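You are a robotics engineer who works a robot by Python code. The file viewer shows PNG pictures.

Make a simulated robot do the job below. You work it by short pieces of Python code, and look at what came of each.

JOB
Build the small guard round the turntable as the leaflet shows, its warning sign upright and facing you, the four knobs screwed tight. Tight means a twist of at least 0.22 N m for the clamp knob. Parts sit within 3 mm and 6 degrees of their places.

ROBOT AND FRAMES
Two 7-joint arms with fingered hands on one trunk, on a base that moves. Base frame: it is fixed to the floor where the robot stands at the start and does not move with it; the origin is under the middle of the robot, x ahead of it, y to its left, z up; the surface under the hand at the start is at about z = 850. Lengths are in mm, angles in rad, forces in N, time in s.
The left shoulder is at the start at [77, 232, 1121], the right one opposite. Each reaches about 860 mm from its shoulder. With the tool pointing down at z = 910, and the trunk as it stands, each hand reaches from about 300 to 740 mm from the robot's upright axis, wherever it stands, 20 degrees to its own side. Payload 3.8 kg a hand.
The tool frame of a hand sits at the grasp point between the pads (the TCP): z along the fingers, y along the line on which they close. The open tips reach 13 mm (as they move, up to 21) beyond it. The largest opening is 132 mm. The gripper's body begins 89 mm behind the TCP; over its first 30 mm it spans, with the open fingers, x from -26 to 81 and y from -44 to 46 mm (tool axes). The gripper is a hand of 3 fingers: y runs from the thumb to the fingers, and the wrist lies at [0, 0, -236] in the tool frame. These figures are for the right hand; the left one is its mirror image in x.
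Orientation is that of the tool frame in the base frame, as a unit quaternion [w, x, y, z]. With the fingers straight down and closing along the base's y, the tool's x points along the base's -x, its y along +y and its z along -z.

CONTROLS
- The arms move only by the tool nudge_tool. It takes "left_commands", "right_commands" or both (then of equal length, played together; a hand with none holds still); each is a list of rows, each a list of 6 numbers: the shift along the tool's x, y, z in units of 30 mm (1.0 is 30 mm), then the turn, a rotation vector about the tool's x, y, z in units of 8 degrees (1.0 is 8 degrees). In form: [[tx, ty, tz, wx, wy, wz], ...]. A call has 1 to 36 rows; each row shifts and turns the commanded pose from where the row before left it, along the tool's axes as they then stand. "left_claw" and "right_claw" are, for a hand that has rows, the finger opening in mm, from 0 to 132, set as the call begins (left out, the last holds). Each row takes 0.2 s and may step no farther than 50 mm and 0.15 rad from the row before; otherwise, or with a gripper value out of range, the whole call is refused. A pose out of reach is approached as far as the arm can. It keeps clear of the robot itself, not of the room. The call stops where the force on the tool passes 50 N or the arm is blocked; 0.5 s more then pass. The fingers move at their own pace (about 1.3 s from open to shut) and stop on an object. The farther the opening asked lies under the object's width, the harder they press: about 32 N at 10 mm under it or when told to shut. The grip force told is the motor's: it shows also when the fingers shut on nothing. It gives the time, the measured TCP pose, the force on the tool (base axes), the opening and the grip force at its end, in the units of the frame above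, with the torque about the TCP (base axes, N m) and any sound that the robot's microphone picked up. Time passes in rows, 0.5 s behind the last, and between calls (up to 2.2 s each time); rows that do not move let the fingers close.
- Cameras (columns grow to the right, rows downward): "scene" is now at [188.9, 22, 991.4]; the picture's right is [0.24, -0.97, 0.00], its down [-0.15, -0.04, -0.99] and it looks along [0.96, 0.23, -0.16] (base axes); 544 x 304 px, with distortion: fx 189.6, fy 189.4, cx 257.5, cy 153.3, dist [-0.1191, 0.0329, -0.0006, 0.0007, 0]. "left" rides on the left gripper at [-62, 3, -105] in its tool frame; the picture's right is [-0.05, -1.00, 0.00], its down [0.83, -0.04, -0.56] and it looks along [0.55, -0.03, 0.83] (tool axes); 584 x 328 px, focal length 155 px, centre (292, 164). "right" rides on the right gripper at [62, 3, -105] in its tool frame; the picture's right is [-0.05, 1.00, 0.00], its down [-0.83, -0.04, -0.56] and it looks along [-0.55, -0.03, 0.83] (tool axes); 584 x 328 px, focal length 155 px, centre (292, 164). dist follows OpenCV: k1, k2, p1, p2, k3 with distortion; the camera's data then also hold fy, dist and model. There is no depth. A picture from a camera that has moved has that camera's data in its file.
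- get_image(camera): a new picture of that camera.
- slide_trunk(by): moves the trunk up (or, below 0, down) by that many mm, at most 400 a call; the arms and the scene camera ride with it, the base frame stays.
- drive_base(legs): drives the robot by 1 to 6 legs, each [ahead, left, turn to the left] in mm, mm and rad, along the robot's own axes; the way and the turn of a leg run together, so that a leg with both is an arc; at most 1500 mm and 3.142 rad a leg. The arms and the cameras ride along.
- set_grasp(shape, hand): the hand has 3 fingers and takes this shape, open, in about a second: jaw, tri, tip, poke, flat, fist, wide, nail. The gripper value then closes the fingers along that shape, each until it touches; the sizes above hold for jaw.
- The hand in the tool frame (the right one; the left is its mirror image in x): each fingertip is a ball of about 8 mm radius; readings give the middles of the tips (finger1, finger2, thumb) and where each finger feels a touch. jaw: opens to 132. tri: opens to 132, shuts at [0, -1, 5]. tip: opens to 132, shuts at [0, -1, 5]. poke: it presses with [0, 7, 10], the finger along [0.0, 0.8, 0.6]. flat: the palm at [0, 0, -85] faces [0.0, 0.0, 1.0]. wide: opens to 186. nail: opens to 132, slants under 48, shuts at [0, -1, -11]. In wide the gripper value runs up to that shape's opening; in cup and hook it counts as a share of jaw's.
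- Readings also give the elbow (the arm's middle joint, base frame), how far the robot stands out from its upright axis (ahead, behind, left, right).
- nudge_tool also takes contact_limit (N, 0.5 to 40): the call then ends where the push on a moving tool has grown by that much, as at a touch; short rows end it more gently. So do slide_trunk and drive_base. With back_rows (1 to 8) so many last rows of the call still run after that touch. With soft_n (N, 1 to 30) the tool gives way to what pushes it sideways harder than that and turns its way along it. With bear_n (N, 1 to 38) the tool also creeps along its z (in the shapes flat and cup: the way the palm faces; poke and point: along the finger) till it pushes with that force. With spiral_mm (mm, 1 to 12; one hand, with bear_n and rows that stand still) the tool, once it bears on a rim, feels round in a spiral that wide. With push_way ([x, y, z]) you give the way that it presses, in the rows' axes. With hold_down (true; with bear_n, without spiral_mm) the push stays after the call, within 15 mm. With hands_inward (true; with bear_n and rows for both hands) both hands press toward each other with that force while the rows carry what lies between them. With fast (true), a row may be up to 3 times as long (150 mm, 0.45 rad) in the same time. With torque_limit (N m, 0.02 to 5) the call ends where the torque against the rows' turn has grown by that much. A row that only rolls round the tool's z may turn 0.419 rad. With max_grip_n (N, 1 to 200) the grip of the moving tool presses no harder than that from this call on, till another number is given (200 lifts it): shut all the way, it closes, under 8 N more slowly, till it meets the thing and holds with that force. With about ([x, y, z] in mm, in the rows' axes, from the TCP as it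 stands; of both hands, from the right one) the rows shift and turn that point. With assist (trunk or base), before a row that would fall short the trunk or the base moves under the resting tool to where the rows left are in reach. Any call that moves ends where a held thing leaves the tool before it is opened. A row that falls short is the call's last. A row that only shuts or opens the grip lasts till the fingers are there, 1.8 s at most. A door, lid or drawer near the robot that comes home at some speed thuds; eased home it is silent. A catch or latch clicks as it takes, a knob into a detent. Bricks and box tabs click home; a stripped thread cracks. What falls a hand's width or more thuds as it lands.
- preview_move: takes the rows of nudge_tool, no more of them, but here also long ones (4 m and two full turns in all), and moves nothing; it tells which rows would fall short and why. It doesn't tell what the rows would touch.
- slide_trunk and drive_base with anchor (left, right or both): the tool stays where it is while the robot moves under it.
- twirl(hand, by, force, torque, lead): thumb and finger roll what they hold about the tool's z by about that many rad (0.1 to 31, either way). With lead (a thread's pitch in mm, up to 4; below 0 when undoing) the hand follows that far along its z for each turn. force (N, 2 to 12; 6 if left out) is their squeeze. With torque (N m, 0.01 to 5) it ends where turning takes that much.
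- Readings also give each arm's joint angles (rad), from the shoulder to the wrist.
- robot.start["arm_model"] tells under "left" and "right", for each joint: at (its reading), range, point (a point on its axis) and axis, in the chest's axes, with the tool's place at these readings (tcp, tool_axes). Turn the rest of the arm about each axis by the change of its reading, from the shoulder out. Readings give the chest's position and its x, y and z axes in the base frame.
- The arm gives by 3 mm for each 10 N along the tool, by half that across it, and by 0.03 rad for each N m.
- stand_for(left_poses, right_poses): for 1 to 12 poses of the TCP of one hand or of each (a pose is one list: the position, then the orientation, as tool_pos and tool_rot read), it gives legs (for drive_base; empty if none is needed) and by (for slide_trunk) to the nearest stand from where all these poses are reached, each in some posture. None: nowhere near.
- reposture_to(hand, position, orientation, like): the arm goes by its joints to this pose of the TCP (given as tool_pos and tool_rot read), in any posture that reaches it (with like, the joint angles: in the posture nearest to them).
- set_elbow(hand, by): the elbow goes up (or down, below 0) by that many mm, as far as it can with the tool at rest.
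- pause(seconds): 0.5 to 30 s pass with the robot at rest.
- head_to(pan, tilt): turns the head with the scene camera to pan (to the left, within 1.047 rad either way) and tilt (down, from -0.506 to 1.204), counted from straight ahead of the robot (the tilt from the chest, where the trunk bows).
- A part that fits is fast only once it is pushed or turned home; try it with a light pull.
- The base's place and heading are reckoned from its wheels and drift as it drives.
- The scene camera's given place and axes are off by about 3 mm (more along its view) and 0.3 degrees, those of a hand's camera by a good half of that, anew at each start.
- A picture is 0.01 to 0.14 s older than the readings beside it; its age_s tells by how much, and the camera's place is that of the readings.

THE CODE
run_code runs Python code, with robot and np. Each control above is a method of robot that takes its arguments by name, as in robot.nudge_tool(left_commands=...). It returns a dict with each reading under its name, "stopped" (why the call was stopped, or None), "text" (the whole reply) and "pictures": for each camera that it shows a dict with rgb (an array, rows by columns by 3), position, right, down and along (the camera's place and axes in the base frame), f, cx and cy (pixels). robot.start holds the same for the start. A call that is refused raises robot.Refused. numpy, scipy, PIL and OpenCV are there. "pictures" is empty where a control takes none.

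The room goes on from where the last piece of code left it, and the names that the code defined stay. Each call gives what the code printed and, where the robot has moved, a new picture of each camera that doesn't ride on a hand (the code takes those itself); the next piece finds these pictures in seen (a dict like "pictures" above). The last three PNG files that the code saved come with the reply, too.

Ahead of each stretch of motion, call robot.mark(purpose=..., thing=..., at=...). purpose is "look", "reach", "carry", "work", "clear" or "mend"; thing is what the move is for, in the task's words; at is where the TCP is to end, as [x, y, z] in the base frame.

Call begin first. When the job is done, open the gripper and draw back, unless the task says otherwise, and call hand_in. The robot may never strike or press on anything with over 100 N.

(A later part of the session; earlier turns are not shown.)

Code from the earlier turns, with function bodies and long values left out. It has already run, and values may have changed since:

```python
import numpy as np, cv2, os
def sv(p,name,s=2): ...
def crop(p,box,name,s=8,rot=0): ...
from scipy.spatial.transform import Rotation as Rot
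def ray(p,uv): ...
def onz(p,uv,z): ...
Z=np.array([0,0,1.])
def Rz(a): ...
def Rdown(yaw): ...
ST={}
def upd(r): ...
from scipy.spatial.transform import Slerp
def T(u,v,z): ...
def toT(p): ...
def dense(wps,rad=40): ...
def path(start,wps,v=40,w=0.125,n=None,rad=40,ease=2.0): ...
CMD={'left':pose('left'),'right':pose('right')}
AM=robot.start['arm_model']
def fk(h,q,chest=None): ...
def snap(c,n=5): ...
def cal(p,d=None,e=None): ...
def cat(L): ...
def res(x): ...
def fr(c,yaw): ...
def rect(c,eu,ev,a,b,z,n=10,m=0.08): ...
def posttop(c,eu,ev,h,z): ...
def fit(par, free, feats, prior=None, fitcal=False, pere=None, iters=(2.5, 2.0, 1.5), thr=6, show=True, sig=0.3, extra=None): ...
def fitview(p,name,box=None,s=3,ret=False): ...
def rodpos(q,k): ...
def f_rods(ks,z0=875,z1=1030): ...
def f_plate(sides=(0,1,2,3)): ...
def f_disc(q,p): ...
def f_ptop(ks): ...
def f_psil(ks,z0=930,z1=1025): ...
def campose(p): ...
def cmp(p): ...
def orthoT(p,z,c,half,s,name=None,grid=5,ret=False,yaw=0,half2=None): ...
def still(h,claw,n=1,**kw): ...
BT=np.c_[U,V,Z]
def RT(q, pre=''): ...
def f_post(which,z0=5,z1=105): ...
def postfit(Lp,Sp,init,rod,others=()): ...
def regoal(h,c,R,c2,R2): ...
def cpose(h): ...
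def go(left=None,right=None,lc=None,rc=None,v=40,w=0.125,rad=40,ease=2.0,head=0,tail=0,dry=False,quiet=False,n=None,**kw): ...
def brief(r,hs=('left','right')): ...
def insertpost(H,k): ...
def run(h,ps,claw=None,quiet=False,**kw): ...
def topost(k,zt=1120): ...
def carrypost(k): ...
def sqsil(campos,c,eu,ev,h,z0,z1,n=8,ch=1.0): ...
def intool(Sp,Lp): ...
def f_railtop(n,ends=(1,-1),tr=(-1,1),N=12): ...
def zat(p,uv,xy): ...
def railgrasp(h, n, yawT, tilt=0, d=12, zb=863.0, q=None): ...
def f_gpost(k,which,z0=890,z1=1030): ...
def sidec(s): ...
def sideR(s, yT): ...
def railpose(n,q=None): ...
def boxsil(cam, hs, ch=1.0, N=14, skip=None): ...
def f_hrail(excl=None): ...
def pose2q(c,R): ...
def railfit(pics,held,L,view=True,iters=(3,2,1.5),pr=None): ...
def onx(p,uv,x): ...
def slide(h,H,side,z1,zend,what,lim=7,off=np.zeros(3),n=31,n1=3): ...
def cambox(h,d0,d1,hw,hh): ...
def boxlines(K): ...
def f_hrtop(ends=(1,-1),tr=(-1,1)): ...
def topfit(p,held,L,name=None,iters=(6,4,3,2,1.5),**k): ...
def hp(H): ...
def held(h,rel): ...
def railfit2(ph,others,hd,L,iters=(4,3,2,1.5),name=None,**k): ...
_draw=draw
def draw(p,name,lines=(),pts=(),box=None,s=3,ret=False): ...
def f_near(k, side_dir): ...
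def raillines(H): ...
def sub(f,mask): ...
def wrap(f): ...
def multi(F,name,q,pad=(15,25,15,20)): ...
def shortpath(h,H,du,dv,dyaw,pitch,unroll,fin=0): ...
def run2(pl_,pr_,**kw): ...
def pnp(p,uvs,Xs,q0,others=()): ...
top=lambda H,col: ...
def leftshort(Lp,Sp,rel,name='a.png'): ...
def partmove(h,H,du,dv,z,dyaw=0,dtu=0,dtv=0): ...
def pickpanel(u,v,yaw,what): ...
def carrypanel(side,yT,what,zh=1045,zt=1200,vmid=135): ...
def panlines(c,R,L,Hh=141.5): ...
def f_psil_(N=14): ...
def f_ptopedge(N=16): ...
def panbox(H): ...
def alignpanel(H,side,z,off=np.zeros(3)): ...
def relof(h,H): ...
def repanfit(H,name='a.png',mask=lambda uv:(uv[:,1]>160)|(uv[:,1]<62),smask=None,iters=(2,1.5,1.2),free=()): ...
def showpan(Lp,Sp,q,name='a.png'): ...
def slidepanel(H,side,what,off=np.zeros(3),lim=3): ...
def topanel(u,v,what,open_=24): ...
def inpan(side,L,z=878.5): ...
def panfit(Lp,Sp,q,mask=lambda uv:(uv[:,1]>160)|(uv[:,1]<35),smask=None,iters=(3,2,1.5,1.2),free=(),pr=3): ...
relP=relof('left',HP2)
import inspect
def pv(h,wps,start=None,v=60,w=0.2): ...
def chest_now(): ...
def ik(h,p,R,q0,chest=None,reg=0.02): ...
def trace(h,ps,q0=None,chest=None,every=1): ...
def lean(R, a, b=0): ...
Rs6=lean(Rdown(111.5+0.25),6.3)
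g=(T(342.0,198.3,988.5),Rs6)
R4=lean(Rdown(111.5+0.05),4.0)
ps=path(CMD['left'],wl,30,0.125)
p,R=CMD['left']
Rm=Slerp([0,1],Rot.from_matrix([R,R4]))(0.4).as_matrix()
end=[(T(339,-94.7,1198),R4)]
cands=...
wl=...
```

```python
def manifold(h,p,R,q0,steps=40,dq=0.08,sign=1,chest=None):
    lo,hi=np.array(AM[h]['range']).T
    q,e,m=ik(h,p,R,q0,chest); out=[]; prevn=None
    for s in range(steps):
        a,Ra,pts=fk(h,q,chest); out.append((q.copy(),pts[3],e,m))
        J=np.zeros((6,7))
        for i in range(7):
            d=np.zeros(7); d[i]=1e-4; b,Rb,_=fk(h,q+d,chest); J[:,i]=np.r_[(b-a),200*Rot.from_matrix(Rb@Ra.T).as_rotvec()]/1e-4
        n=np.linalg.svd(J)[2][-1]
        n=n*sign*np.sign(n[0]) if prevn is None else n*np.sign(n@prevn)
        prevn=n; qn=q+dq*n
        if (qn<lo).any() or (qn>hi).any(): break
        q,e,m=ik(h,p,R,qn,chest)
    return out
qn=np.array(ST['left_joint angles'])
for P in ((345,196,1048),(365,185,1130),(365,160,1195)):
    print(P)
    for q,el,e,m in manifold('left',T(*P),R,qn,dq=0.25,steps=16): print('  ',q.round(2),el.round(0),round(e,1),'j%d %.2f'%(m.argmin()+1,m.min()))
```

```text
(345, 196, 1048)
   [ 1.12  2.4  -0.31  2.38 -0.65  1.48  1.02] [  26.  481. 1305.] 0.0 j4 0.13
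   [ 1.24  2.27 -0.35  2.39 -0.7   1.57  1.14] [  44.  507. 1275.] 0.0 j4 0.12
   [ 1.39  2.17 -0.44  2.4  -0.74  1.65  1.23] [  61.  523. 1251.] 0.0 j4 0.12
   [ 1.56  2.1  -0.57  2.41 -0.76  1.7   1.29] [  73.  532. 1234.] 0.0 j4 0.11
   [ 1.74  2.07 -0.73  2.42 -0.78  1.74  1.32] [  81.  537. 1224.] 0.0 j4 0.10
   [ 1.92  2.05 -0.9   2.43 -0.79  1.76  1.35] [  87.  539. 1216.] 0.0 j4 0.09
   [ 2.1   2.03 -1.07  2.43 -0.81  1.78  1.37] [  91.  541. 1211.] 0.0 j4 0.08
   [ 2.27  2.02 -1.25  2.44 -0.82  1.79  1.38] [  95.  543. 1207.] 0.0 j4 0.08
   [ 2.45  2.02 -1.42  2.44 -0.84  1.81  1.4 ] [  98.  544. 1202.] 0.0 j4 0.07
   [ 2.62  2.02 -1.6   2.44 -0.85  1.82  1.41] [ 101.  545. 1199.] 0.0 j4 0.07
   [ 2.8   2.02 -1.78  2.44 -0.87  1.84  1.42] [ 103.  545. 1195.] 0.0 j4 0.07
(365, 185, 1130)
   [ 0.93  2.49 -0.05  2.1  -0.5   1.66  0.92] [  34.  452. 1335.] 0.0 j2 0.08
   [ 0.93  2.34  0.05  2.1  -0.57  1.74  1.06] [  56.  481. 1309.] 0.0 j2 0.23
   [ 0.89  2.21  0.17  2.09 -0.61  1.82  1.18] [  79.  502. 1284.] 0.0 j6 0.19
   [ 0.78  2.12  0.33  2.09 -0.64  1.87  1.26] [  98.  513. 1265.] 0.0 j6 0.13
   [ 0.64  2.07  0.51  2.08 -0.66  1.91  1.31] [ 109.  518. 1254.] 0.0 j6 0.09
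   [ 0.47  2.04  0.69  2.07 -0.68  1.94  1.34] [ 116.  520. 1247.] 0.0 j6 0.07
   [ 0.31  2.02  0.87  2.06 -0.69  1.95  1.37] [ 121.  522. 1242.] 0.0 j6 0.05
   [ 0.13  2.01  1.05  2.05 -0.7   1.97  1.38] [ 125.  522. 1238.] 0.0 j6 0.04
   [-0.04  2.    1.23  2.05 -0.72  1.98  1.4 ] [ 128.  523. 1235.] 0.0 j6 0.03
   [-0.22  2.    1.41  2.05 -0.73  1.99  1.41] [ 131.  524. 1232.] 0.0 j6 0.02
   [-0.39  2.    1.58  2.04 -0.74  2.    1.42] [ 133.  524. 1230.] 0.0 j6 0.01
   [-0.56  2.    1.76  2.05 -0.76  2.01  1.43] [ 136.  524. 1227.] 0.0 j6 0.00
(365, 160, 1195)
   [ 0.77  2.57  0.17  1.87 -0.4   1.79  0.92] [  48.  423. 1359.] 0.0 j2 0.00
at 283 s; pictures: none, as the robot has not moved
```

```python
p,R=CMD['left']
robot.mark(purpose="carry",thing="sign panel",at=T(339,-94,1009).tolist())
r=go(left=[(p+Z*45,R,10),(T(346,196,1046),R)],v=18,ease=1.5,contact_limit=10)
if not r['stopped']:
    r=upd(robot.set_elbow(hand='left',by=-100)); brief(r,('left',)); CMD['left']=(cpose('left')[0],CMD['left'][1]); print(toT(CMD['left'][0]))
    p,R=CMD['left']
    cands={'0':[(T(375,185,1185),R,35),(T(365,120,1198),Rm,30)]+end,
     'a':[(T(420,190,1130),R,35),(T(440,150,1198),Rm,30)]+end,
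     'c':[(T(385,160,1100),R,35),(T(400,145,1198),Rm,30)]+end}
    for k,wl in cands.items():
        print(k,end=' '); go(left=wl,dry=True,v=35)
    sv(snap('left'),'a.png')
```

```text
left at [ 343.3  195.3 1045.7]  (goal-at [2.7 0.7 0.3], rot [0.24 0.09 0.17])
  t=285.9 left F=[ 0.2 -0.3 -1.3] M=[-0.02 -0.02  0.  ] w=0.0 g=32.3 q=[1.17, 2.35, -0.33, 2.39, -0.67, 1.51, 1.06] elb=[ 208.  446. 1292.]
    > left_touch: [[-12.4, 1.5, 4.1], [10.9, 2.1, 5.3], [-0.4, -3.2, 4.4]]
  t=288.6 left F=[ 0.9 -0.5 -0.9] M=[0.02 0.02 0.  ] w=0.0 g=32.2 q=[2.61, 2.02, -1.6, 2.45, -0.86, 1.81, 1.4] elb=[ 289.  474. 1197.]
    > left_touch: [[-12.0, 1.7, 3.5], [11.2, 2.8, 5.5], [0.1, -3.0, 3.8]]
[ 343.1194084   195.4741247  1045.62092457]
0 14 rows: left hand would fall short: row 10, 11, 12, 13, 14 (row 10: joint 2 at its end (1 is at the shoulder); short by 5.0 mm and 0.0 rad; another posture of the arm reaches the last pose; with assist the robot looks for a place from which the rows are in reach)
a 15 rows: every row is in reach
c 14 rows: every row is in reach
at 289 s; pictures: scene, a.png
```

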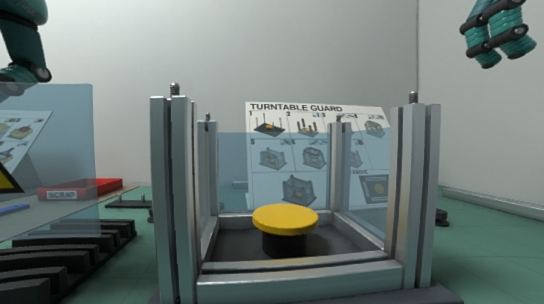

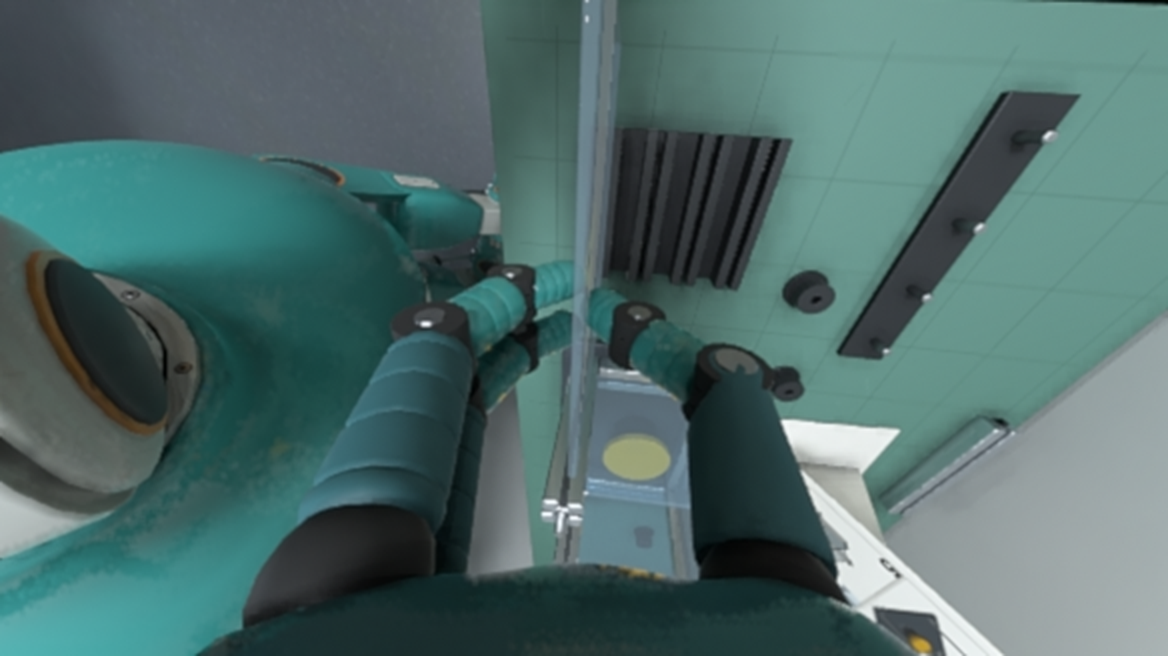

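```python
Lp=snap('left'); Sp=snap('scene')
p,R=cpose('left')
q=pose2q(T(342.3,197.0,858.5)+Z*(p[2]-990.4),BT@Rz(90.45))
print(q, pose2q(*held('left',relP)))
q=dict(pose2q(T(342.3,197.0,858.5)+Z*(p[2]-990.4),sideR('F',pose2q(*held('left',relP))['hy'])),hL=202.4,hH=140.6,hw=2.05)
HS=panfit(Lp,Sp,q,smask=lambda uv:uv[:,0]>5)
print(HS)
```

```text
{'hu': np.float64(342.3), 'hv': np.float64(197.0), 'hz': np.float64(913.7209245676432), 'htu': np.float64(0.0), 'htv': np.float64(0.0), 'hy': np.float64(90.45)} {'hu': np.float64(336.49783953383076), 'hv': np.float64(198.19670514928058), 'hz': np.float64(915.9383613086577), 'htu': np.float64(2.9256027223442165), 'htv': np.float64(-1.0201629902824794), 'hy': np.float64(90.63813340452882)}
hu=344.77(0.54) hv=196.43(0.41) hz=914.50(0.33) htu=-0.67(0.25) htv=0.00(0.20) hy=90.87(0.08)
med|res|px [(30, 0.12), (24, 0.14)]
 e left [ 0.07 -0.26  0.12 -0.3  -0.07  0.03]
 e scene [ 0.15 -0.23 -0.06 -0.19 -0.07 -0.21]
{'hu': np.float64(344.7666132115939), 'hv': np.float64(196.42896238227803), 'hz': np.float64(914.5022943057456), 'htu': np.float64(-0.6664569858811886), 'htv': np.float64(0.0014180919382002469), 'hy': np.float64(90.86639596276852), 'hL': 202.4, 'hH': 140.6, 'hw': 2.05}
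at 289 s; pictures: a.png
```

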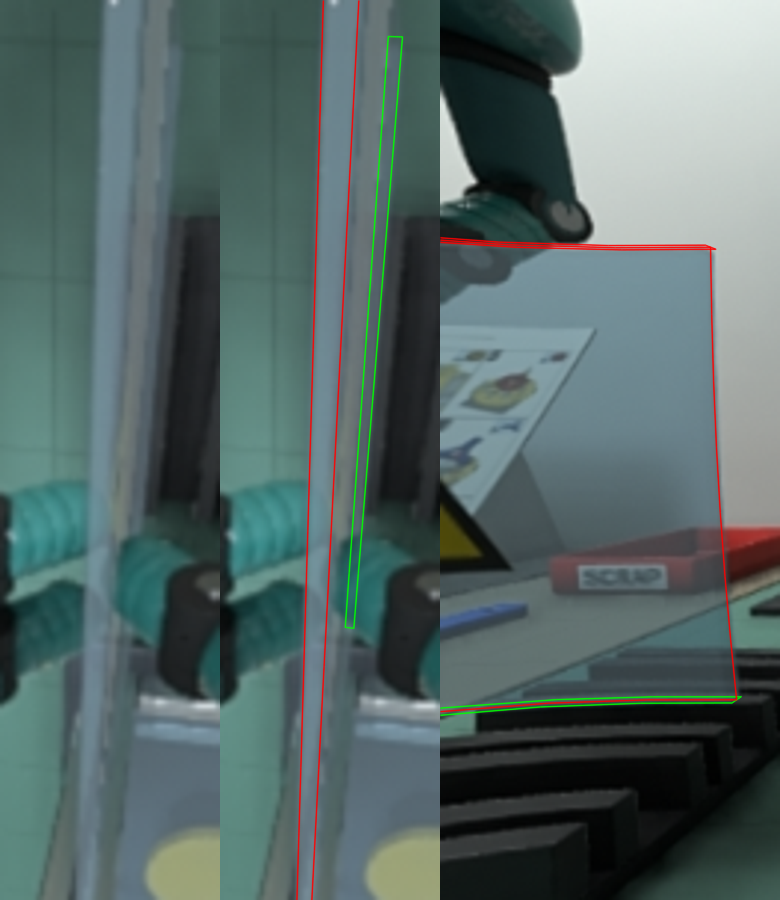

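```python
relP=relof('left',HS)
g=alignpanel(HS,'F',1066); print(toT(g[0]))
p,R=CMD['left']
wl=[(T(385,170,1100),R,35),(T(400,155,1199),R,30),g]
if go(left=wl,dry=True,v=32):
    robot.mark(purpose="carry",thing="sign panel",at=T(339,-94,1009).tolist())
    r=go(left=wl,v=32,ease=2.5)
    HS,Lp,Sp=repanfit(HS,mask=lambda uv:(uv[:,1]>160)|(uv[:,1]<100))
    print(sidec('F'),toT(sidec('F')))
```

```text
[ 338.56533479  -94.63285228 1197.12889613]
16 rows: every row is in reach
 left at [ 337.9  -92.7 1198.2]  (goal-at [ 0.7 -1.9 -1. ], rot [-0.01  0.42  0.17])
  t=292.2 left F=[-0.5 -0.1 -1.8] M=[ 0.01 -0.04  0.  ] w=0.0 g=31.6 q=[2.74, 0.94, -1.48, 1.63, -0.67, 1.76, 1.73] elb=[ 384.  193. 1353.]
    > left_touch: [[-12.3, 1.2, 4.1], [11.1, 2.2, 5.5], [-0.4, -2.8, 3.9]]
hu=339.66(0.50) hv=-93.28(0.34) hz=1067.33(0.29) htu=-0.62(0.25) htv=0.06(0.10) hy=90.43(0.07)
med|res|px [(39, 0.22), (21, 0.12)]
 e left [ 0.06 -0.1   0.02 -0.16 -0.06  0.03]
 e scene [ 0.04 -0.07 -0.07 -0.12 -0.08  0.04]
[349.65020076  35.14459187   0.        ] [338.6963522  -93.67596404   0.        ]
at 292 s; pictures: scene, a.png
```

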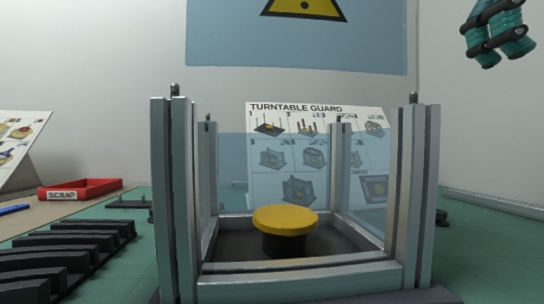

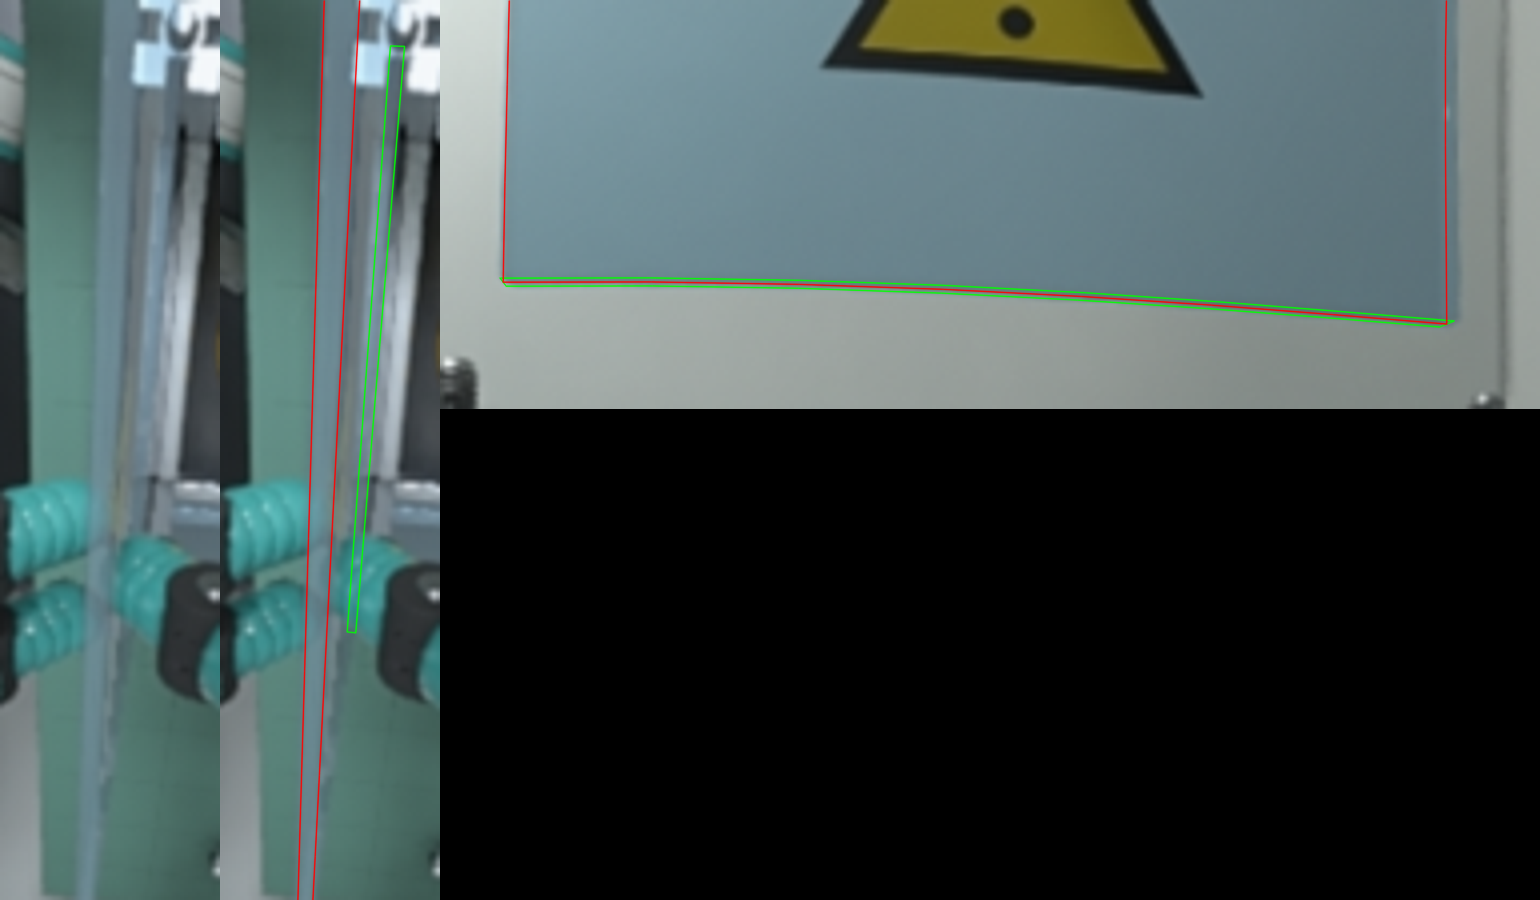

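```python
HS2=panfit(Lp,Sp,dict(HS),mask=lambda uv:(uv[:,1]>160)|(uv[:,1]<100),iters=(4,3,2,1.5,1.2),free=('hL',),pr=2)
print(HS2)
```

```text
hu=338.62(0.51) hv=-93.87(0.34) hz=1066.86(0.28) htu=-0.24(0.23) htv=0.07(0.10) hy=90.41(0.07) hL=202.90(0.44)
med|res|px [(41, 0.22), (26, 0.11)]
 e left [ 0.01 -0.09  0.02 -0.14 -0.02  0.02]
 e scene [ 0.05 -0.08  0.03 -0.07 -0.05  0.04]
{'hu': np.float64(338.6157699912055), 'hv': np.float64(-93.8725583528574), 'hz': np.float64(1066.8604649483282), 'htu': np.float64(-0.24075855804740331), 'htv': np.float64(0.07129767833163639), 'hy': np.float64(90.41175368956827), 'hL': np.float64(202.90353690178068), 'hH': 140.6, 'hw': 2.05}
at 292 s; pictures: a.png
```

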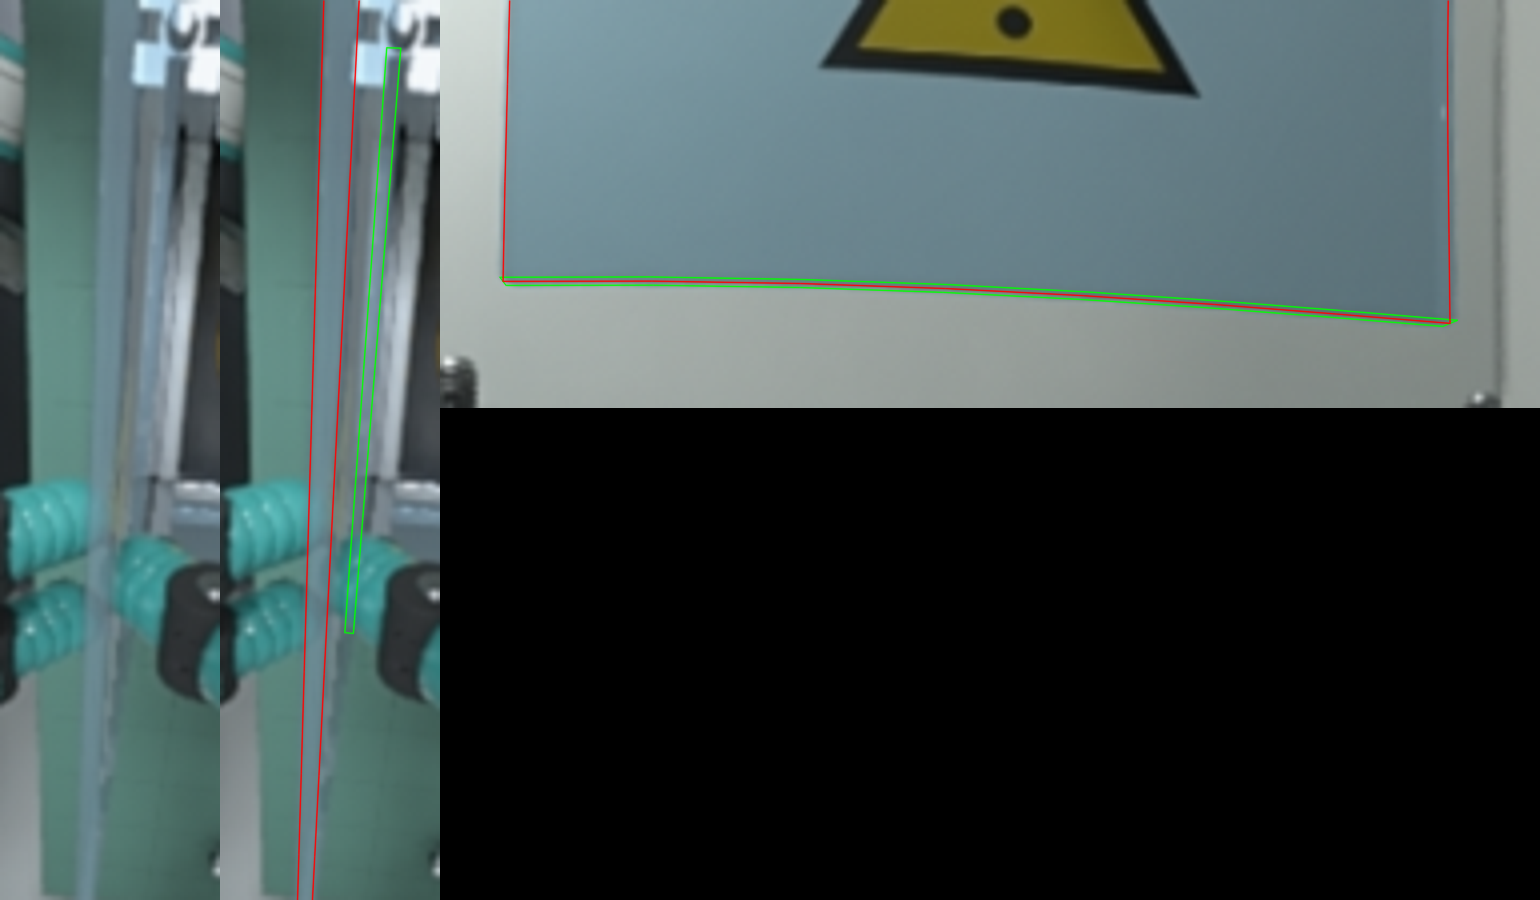

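```python
HS=HS2; relP=relof('left',HS)
g=alignpanel(HS,'F',1042)
r=go(left=[g],v=6,ease=1.5,contact_limit=3)
Lp=snap('left'); Sp=snap('scene')
HS=panfit(Lp,Sp,dict(HS,**pose2q(*held('left',relP))),mask=lambda uv:(uv[:,1]>160)|(uv[:,1]<100),iters=(2,1.5,1.2),pr=1.5)
g=alignpanel(HS,'F',879); print(toT(g[0])); pv('left',[g])
```

```text
left at [ 338.5  -93.3 1172.2]  (goal-at [-0.   0.5  1.1], rot [0.03 0.23 0.15])
  t=293.8 left F=[ 0.1  0.9 -1.4] M=[ 0.03 -0.02 -0.04] w=0.0 g=32.1 q=[2.7, 0.96, -1.48, 1.7, -0.69, 1.7, 1.74] elb=[ 393.  194. 1343.]
    > left_touch: [[-12.1, 2.5, 3.8], [10.9, 2.3, 4.9], [-0.1, -3.3, 3.2]]
hu=338.64(0.37) hv=-93.58(0.32) hz=1041.95(0.27) htu=0.13(0.18) htv=-0.05(0.08) hy=90.34(0.06)
med|res|px [(41, 0.23), (31, 0.09)]
 e left [ 0.09  0.03 -0.04 -0.01 -0.08  0.04]
 e scene [ 0.04  0.06 -0.1  -0.05 -0.1  -0.  ]
[ 338.25227535  -93.23297577 1009.24210849]
3 rows: every row is in reach
left fingertips at the last pose, as now bent (base frame): [[339.0, 44.0, 1005.0], [348.0, 21.0, 1005.0], [357.0, 38.0, 1005.0]]
at 294 s; pictures: scene, a.png
```

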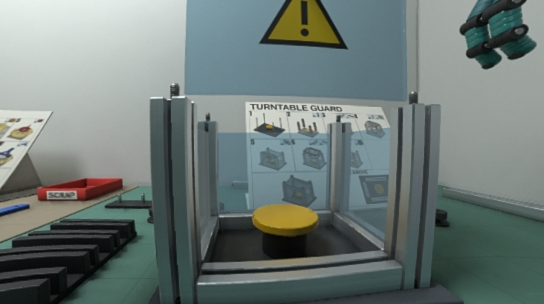

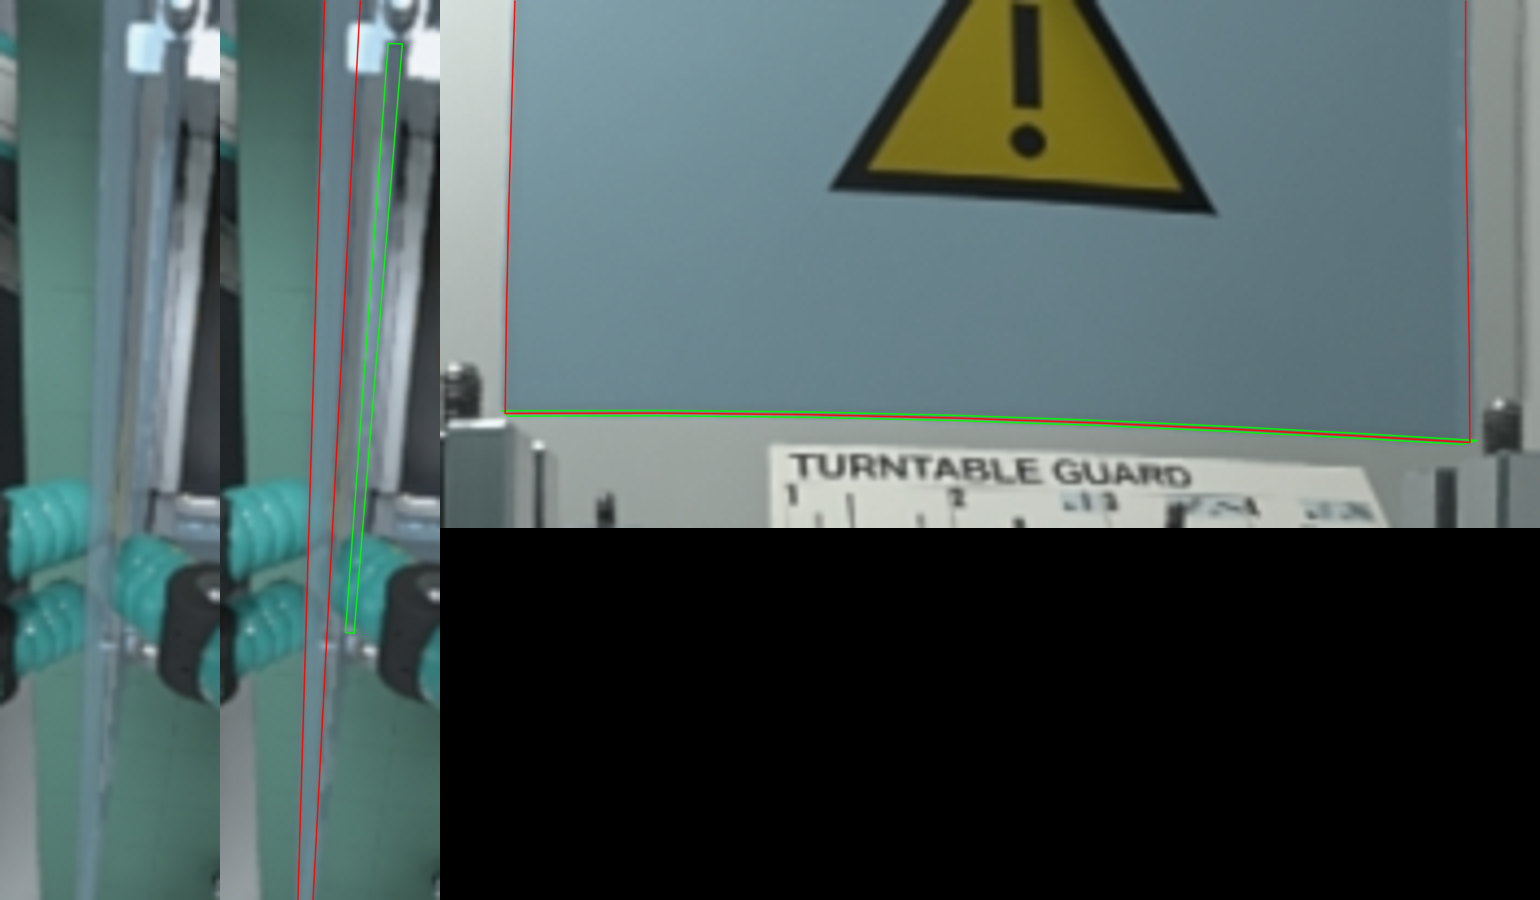

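```python
relP=relof('left',HS)
g3=slidepanel(HS,'F','sign panel')
sv(snap('scene'),'a.png'); sv(snap('left'),'b.png')
```

```text
left at [ 339.   -92.4 1010.7]  (goal-at [-0.8 -0.8 -7.5], rot [-0.04 -0.01  0.15])
  t=302.1 left F=[ 0.4  0.3 -0.9] M=[-0.01 -0.01 -0.02] w=0.1 g=31.9 q=[2.51, 0.97, -1.63, 2.04, -0.92, 1.32, 1.83] elb=[ 429.  194. 1295.]
    > left_touch: [[-12.3, 2.7, 3.9], [11.3, 1.7, 5.2], [-0.1, -3.6, 3.8]]
    > stopped in row 35 (left hand): the force on the tool changed by as much as was asked; the commanded pose now lies on the row's line, as far along as the tool got
foot z ~ 880.5
at 302 s; pictures: scene, a.png, b.png
```

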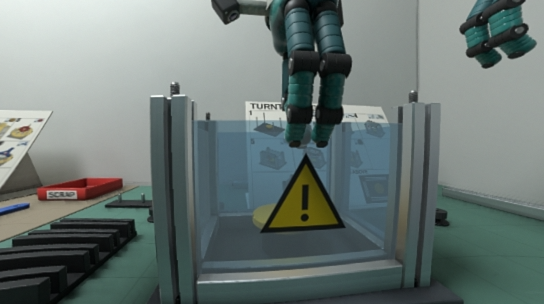

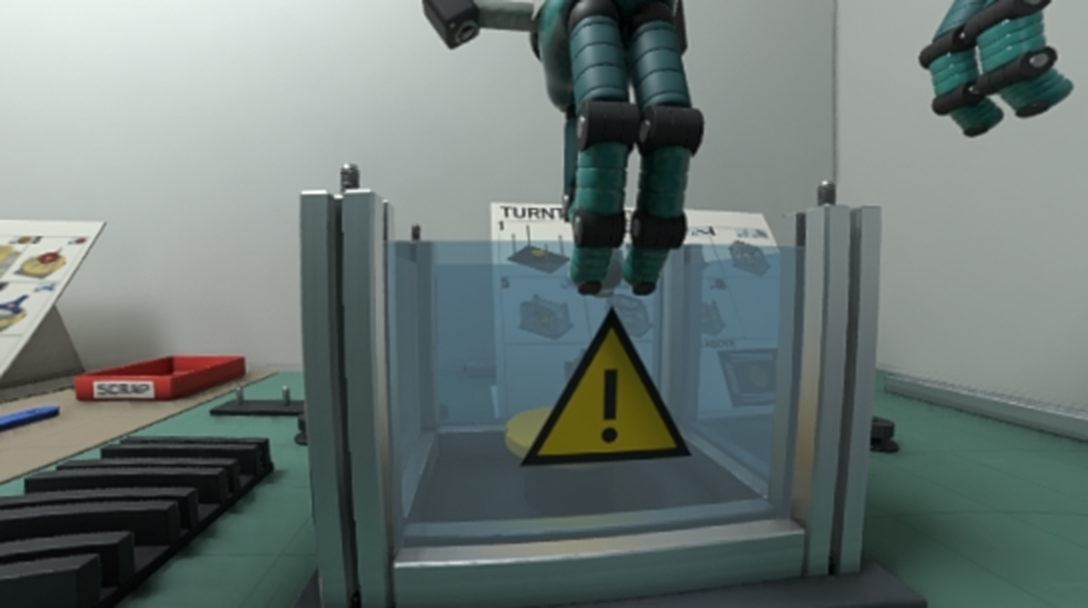

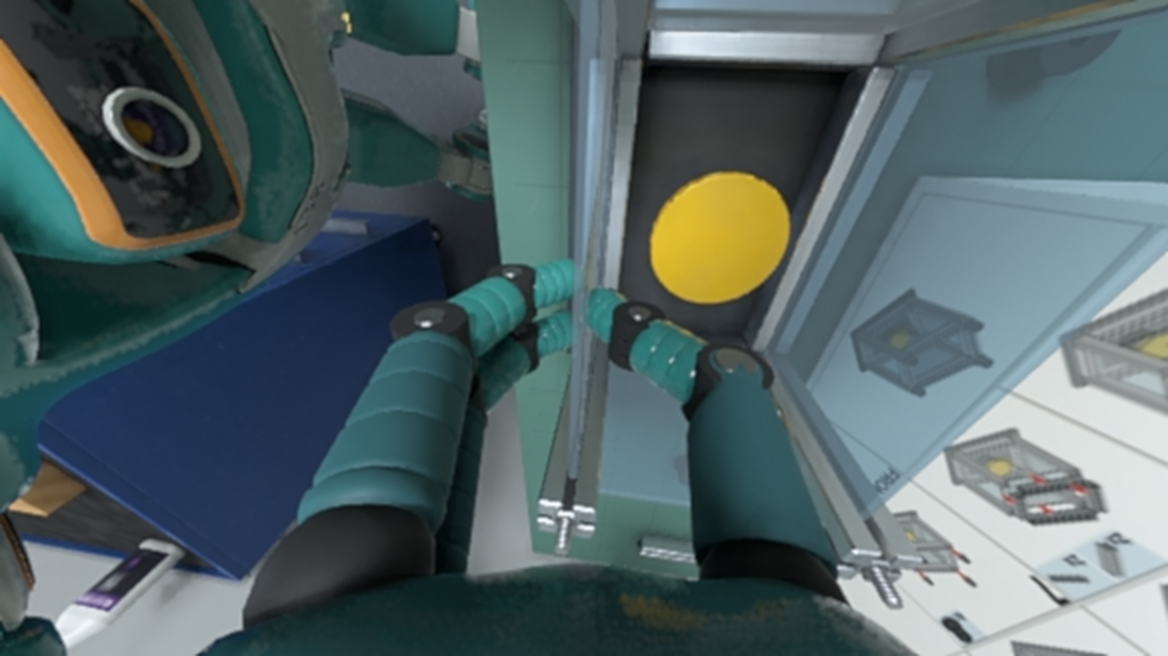

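```python
Lp=snap('left'); Sp=snap('scene'); LpCart=Lp
# top edge height of the front panel from the scene camera
Sc=cal(Sp)
ls=[np.array([T(338.7,v,z) for v in np.linspace(0,-188,10)]) for z in (1019.6,)]
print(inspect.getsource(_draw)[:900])
crop(Lp,(0,60,280,328),'a.png',4)
orthoT(Lp,0,(-100,-300),600,0.8,'b.png',grid=100)
for px in [(218,117.5),(218,124),(214,108),(165,106),(20,216),(120,289),(100,240)]:
    d=ray(cal(Lp),px); print(px,[ (z,toT(onz(cal(Lp),px,z)).round(0)[:2].tolist()) for z in (0,100,500,700,800,900)])
```

```text
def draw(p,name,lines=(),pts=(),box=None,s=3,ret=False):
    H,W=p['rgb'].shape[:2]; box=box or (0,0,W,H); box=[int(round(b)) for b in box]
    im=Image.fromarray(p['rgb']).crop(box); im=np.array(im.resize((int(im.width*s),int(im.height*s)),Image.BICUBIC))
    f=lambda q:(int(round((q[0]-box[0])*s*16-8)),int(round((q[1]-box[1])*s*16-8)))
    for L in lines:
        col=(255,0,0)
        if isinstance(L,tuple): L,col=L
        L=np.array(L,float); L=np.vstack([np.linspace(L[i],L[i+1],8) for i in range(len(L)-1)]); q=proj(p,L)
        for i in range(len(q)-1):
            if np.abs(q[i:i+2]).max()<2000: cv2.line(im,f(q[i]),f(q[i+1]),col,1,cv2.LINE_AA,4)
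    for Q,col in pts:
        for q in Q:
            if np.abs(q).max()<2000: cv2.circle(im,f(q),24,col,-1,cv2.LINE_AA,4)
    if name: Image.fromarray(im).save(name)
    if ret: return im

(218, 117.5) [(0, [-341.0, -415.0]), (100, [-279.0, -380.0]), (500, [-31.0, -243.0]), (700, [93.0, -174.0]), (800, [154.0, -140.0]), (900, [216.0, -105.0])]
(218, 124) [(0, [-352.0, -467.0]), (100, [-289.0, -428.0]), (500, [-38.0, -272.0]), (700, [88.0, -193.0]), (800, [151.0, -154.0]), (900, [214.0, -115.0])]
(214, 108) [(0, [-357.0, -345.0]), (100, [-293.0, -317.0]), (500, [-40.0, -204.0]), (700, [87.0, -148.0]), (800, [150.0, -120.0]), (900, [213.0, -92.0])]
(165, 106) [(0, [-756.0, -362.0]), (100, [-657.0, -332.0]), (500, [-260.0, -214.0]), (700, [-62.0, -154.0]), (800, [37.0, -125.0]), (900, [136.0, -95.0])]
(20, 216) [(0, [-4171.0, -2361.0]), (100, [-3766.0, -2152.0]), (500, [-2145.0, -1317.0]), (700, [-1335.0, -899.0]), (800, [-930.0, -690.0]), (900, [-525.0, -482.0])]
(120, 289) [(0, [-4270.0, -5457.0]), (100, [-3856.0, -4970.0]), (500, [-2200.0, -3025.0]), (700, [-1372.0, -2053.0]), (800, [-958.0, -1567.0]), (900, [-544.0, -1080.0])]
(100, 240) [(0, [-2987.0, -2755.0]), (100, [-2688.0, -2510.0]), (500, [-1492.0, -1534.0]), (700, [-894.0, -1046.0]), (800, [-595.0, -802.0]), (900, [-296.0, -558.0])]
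at 302 s; pictures: a.png, b.png
```

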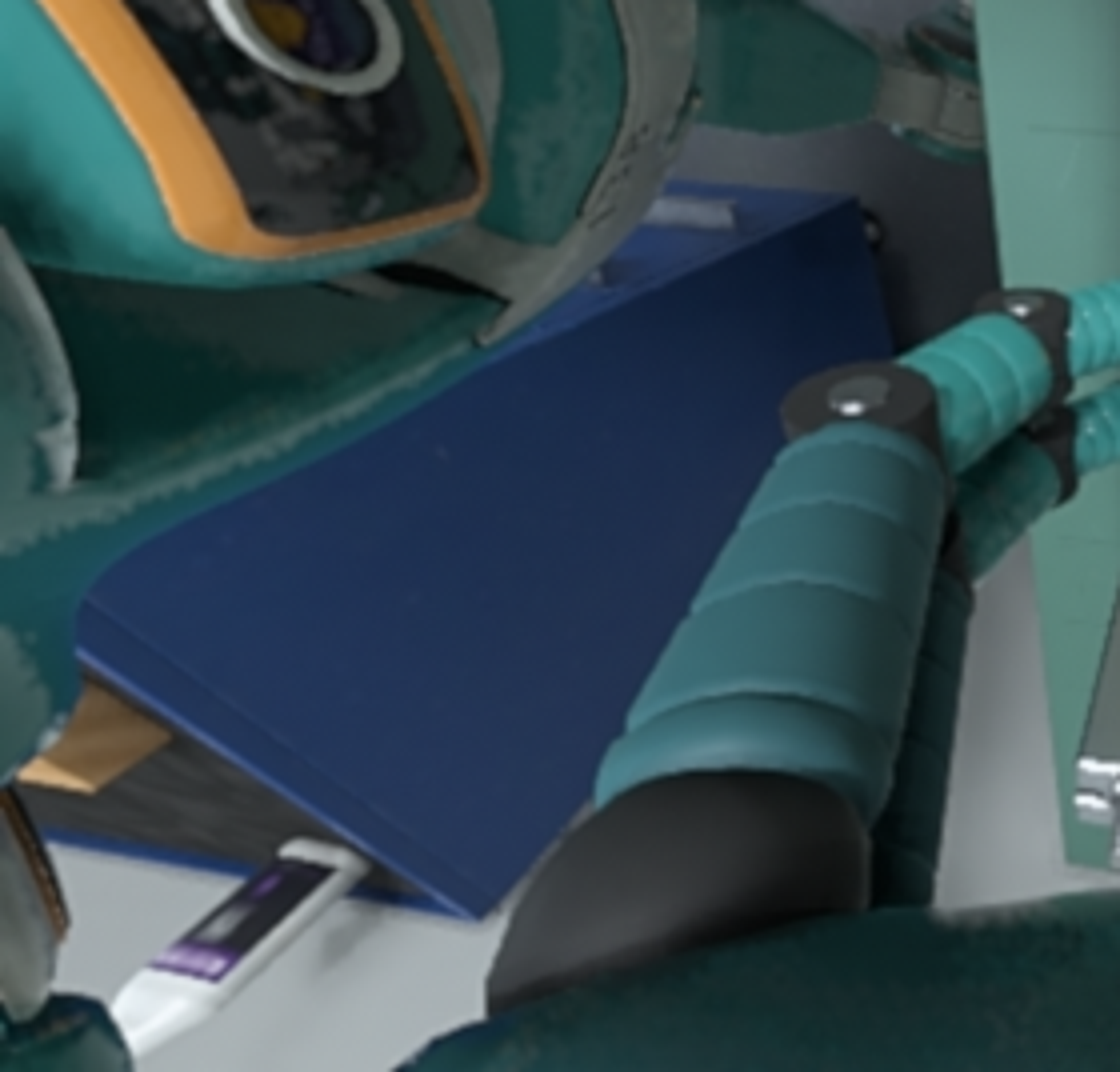

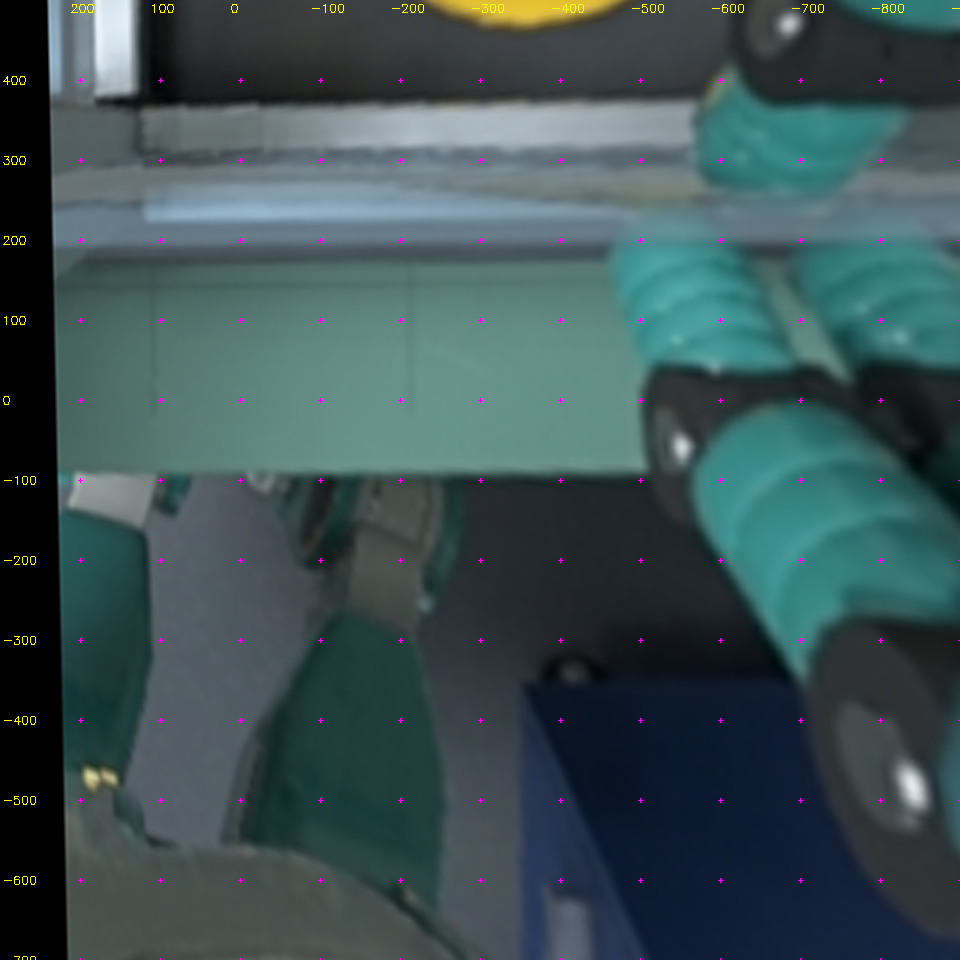

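```python
crop(Lp,(80,0,260,160),'a.png',6)
def tri2(o1,d1,o2,d2):
    A=np.array([d1,-d2]).T; t=np.linalg.lstsq(A,o2-o1,rcond=None)[0]; a=o1+t[0]*d1; b=o2+t[1]*d2; return toT((a+b)/2).round(0),np.linalg.norm(a-b).round(1)
o1=T(492.4,-28.8,1112.2); Lc=cal(Lp); o2=np.array(Lc['position'])
for nm,P,px in [('138',(30,-108,850),(161,104)),('gold',(185,10,850),(172.5,11)),('corner',(137,0,850),(166,28))]:
    print(nm,tri2(o1,T(*P)-o1,o2,onz(Lc,px,850)-o2))
print(toT(o2))
for px in [(174,30),(174,60),(171,90),(160,115),(122,100),(115,80),(100,40),(221,75),(230,20),(247,90)]:
    print(px,[ (z,toT(onz(Lc,px,z)).round(0)[:2].tolist()) for z in (400,700,800,850,900,950,1000)])
```

```text
138 (array([148., -88., 917.]), np.float64(0.1))
gold (array([104.,  25., 782.]), np.float64(10.9))
corner (array([133.,   1., 847.]), np.float64(0.5))
[ 349.99511994  -30.90414792 1115.85706316]
(174, 30) [(400, [-197.0, 49.0]), (700, [32.0, 15.0]), (800, [109.0, 4.0]), (850, [147.0, -1.0]), (900, [185.0, -7.0]), (950, [223.0, -12.0]), (1000, [261.0, -18.0])]
(174, 60) [(400, [-235.0, -48.0]), (700, [10.0, -41.0]), (800, [92.0, -39.0]), (850, [133.0, -37.0]), (900, [174.0, -36.0]), (950, [214.0, -35.0]), (1000, [255.0, -34.0])]
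(171, 90) [(400, [-297.0, -167.0]), (700, [-26.0, -110.0]), (800, [65.0, -91.0]), (850, [110.0, -81.0]), (900, [155.0, -72.0]), (950, [200.0, -62.0]), (1000, [245.0, -53.0])]
(160, 115) [(400, [-407.0, -291.0]), (700, [-90.0, -182.0]), (800, [16.0, -146.0]), (850, [69.0, -128.0]), (900, [122.0, -109.0]), (950, [174.0, -91.0]), (1000, [227.0, -73.0])]
(122, 100) [(400, [-586.0, -232.0]), (700, [-194.0, -148.0]), (800, [-63.0, -120.0]), (850, [3.0, -106.0]), (900, [68.0, -91.0]), (950, [133.0, -77.0]), (1000, [199.0, -63.0])]
(115, 80) [(400, [-567.0, -142.0]), (700, [-183.0, -96.0]), (800, [-55.0, -80.0]), (850, [9.0, -72.0]), (900, [73.0, -64.0]), (950, [137.0, -57.0]), (1000, [202.0, -49.0])]
(100, 40) [(400, [-542.0, 6.0]), (700, [-168.0, -10.0]), (800, [-43.0, -15.0]), (850, [19.0, -17.0]), (900, [81.0, -20.0]), (950, [143.0, -22.0]), (1000, [206.0, -25.0])]
(221, 75) [(400, [-39.0, -92.0]), (700, [124.0, -66.0]), (800, [178.0, -58.0]), (850, [206.0, -54.0]), (900, [233.0, -49.0]), (950, [260.0, -45.0]), (1000, [287.0, -41.0])]
(230, 20) [(400, [32.0, 84.0]), (700, [165.0, 36.0]), (800, [210.0, 20.0]), (850, [232.0, 12.0]), (900, [254.0, 4.0]), (950, [276.0, -4.0]), (1000, [299.0, -12.0])]
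(247, 90) [(400, [69.0, -143.0]), (700, [187.0, -96.0]), (800, [226.0, -80.0]), (850, [246.0, -72.0]), (900, [265.0, -65.0]), (950, [285.0, -57.0]), (1000, [305.0, -49.0])]
at 302 s; pictures: a.png
```

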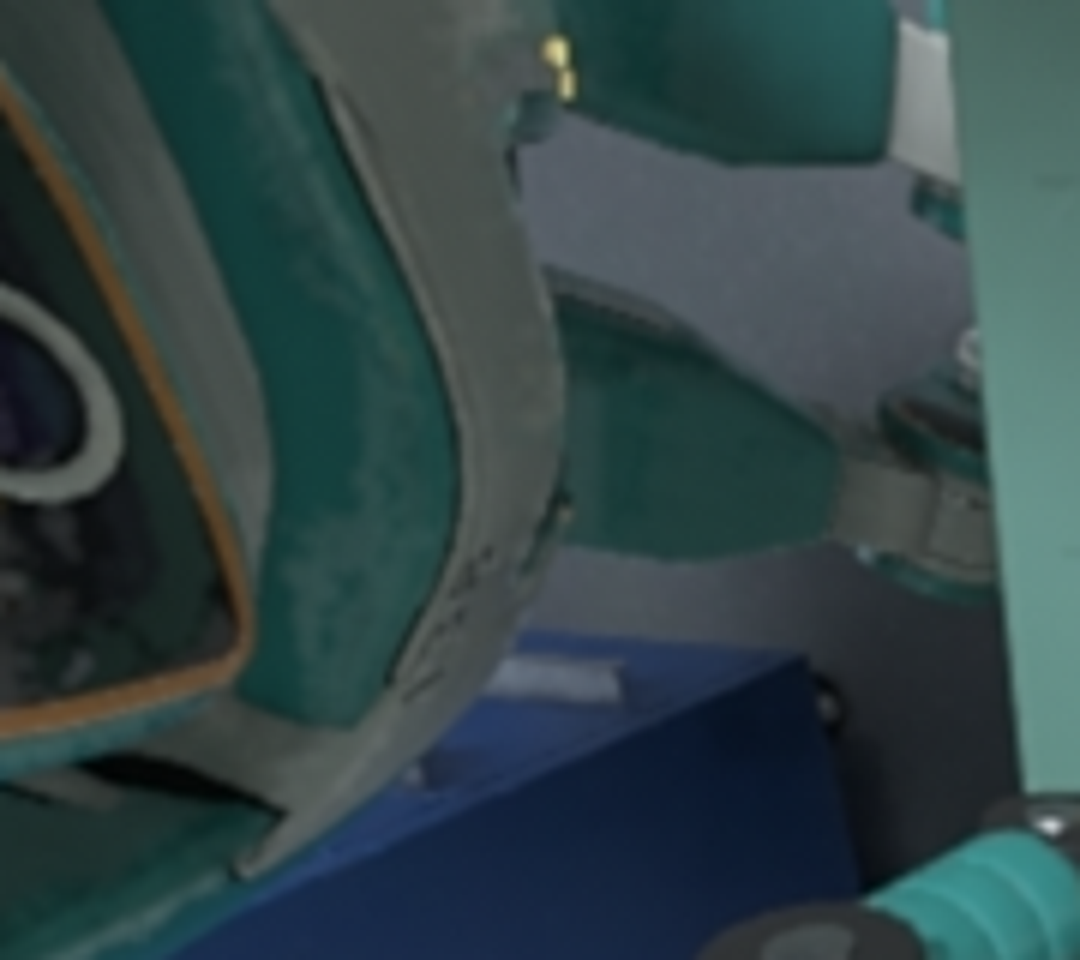

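```python
Rp=snap('right'); Rc=cal(Rp); p,R=cpose('right')
def intool(pc,h,px,x=0):
    p,R=cpose(h); o=R.T@(np.array(pc['position'])-p); d=R.T@(onz(pc,px,0)-np.array(pc['position']))
    t=(x-o[0])/d[0]; return (o+t*d).round(1)
print('right, open 37: thumb outline')
for px in [(171,192),(165,240),(159,290),(228,155),(200,176)]: print(px,intool(Rc,'right',px,0),intool(Rc,'right',px,8))
print('fingers outline')
for px in [(414,166),(432,215),(449,290)]: print(px,intool(Rc,'right',px,12),intool(Rc,'right',px,20))
print('left, shut')
for px in [(388,187),(400,225),(417,280)]: print(px,intool(Lc,'left',px,0),intool(Lc,'left',px,-8))
crop(Rp,(130,120,330,328),'a.png',5)
Sc=cal(Sp); crop(Sp,(380,0,544,240),'b.png',4)
crop(Lp,(380,200,584,328),'c.png',5)
```

```text
right, open 37: thumb outline
(171, 192) [  0.  -75.8 -35.3] [  8.  -65.9 -44.2]
(165, 240) [  0.  -57.5 -67. ] [  8.  -49.9 -72. ]
(159, 290) [  0.  -46.7 -85.5] [  8.  -40.5 -88.1]
(228, 155) [ -0.  -55.1   8.6] [  8.  -47.8  -5.8]
(200, 176) [ -0.  -65.2 -19.9] [  8.  -56.6 -30.7]
fingers outline
(414, 166) [ 12.   68.2 -35.1] [ 20.   58.1 -46.1]
(432, 215) [ 12.   54.1 -67.5] [ 20.   46.2 -73.5]
(449, 290) [ 12.   41.3 -90.8] [ 20.   35.4 -93.2]
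left, shut
(388, 187) [  0.  -60.9 -33.1] [ -8.  -52.7 -42.5]
(400, 225) [  0.  -52.3 -60.3] [ -8.  -45.2 -66.2]
(417, 280) [  0.  -45.2 -82.6] [ -8.  -39.  -85.6]
at 302 s; pictures: a.png, b.png, c.png
```

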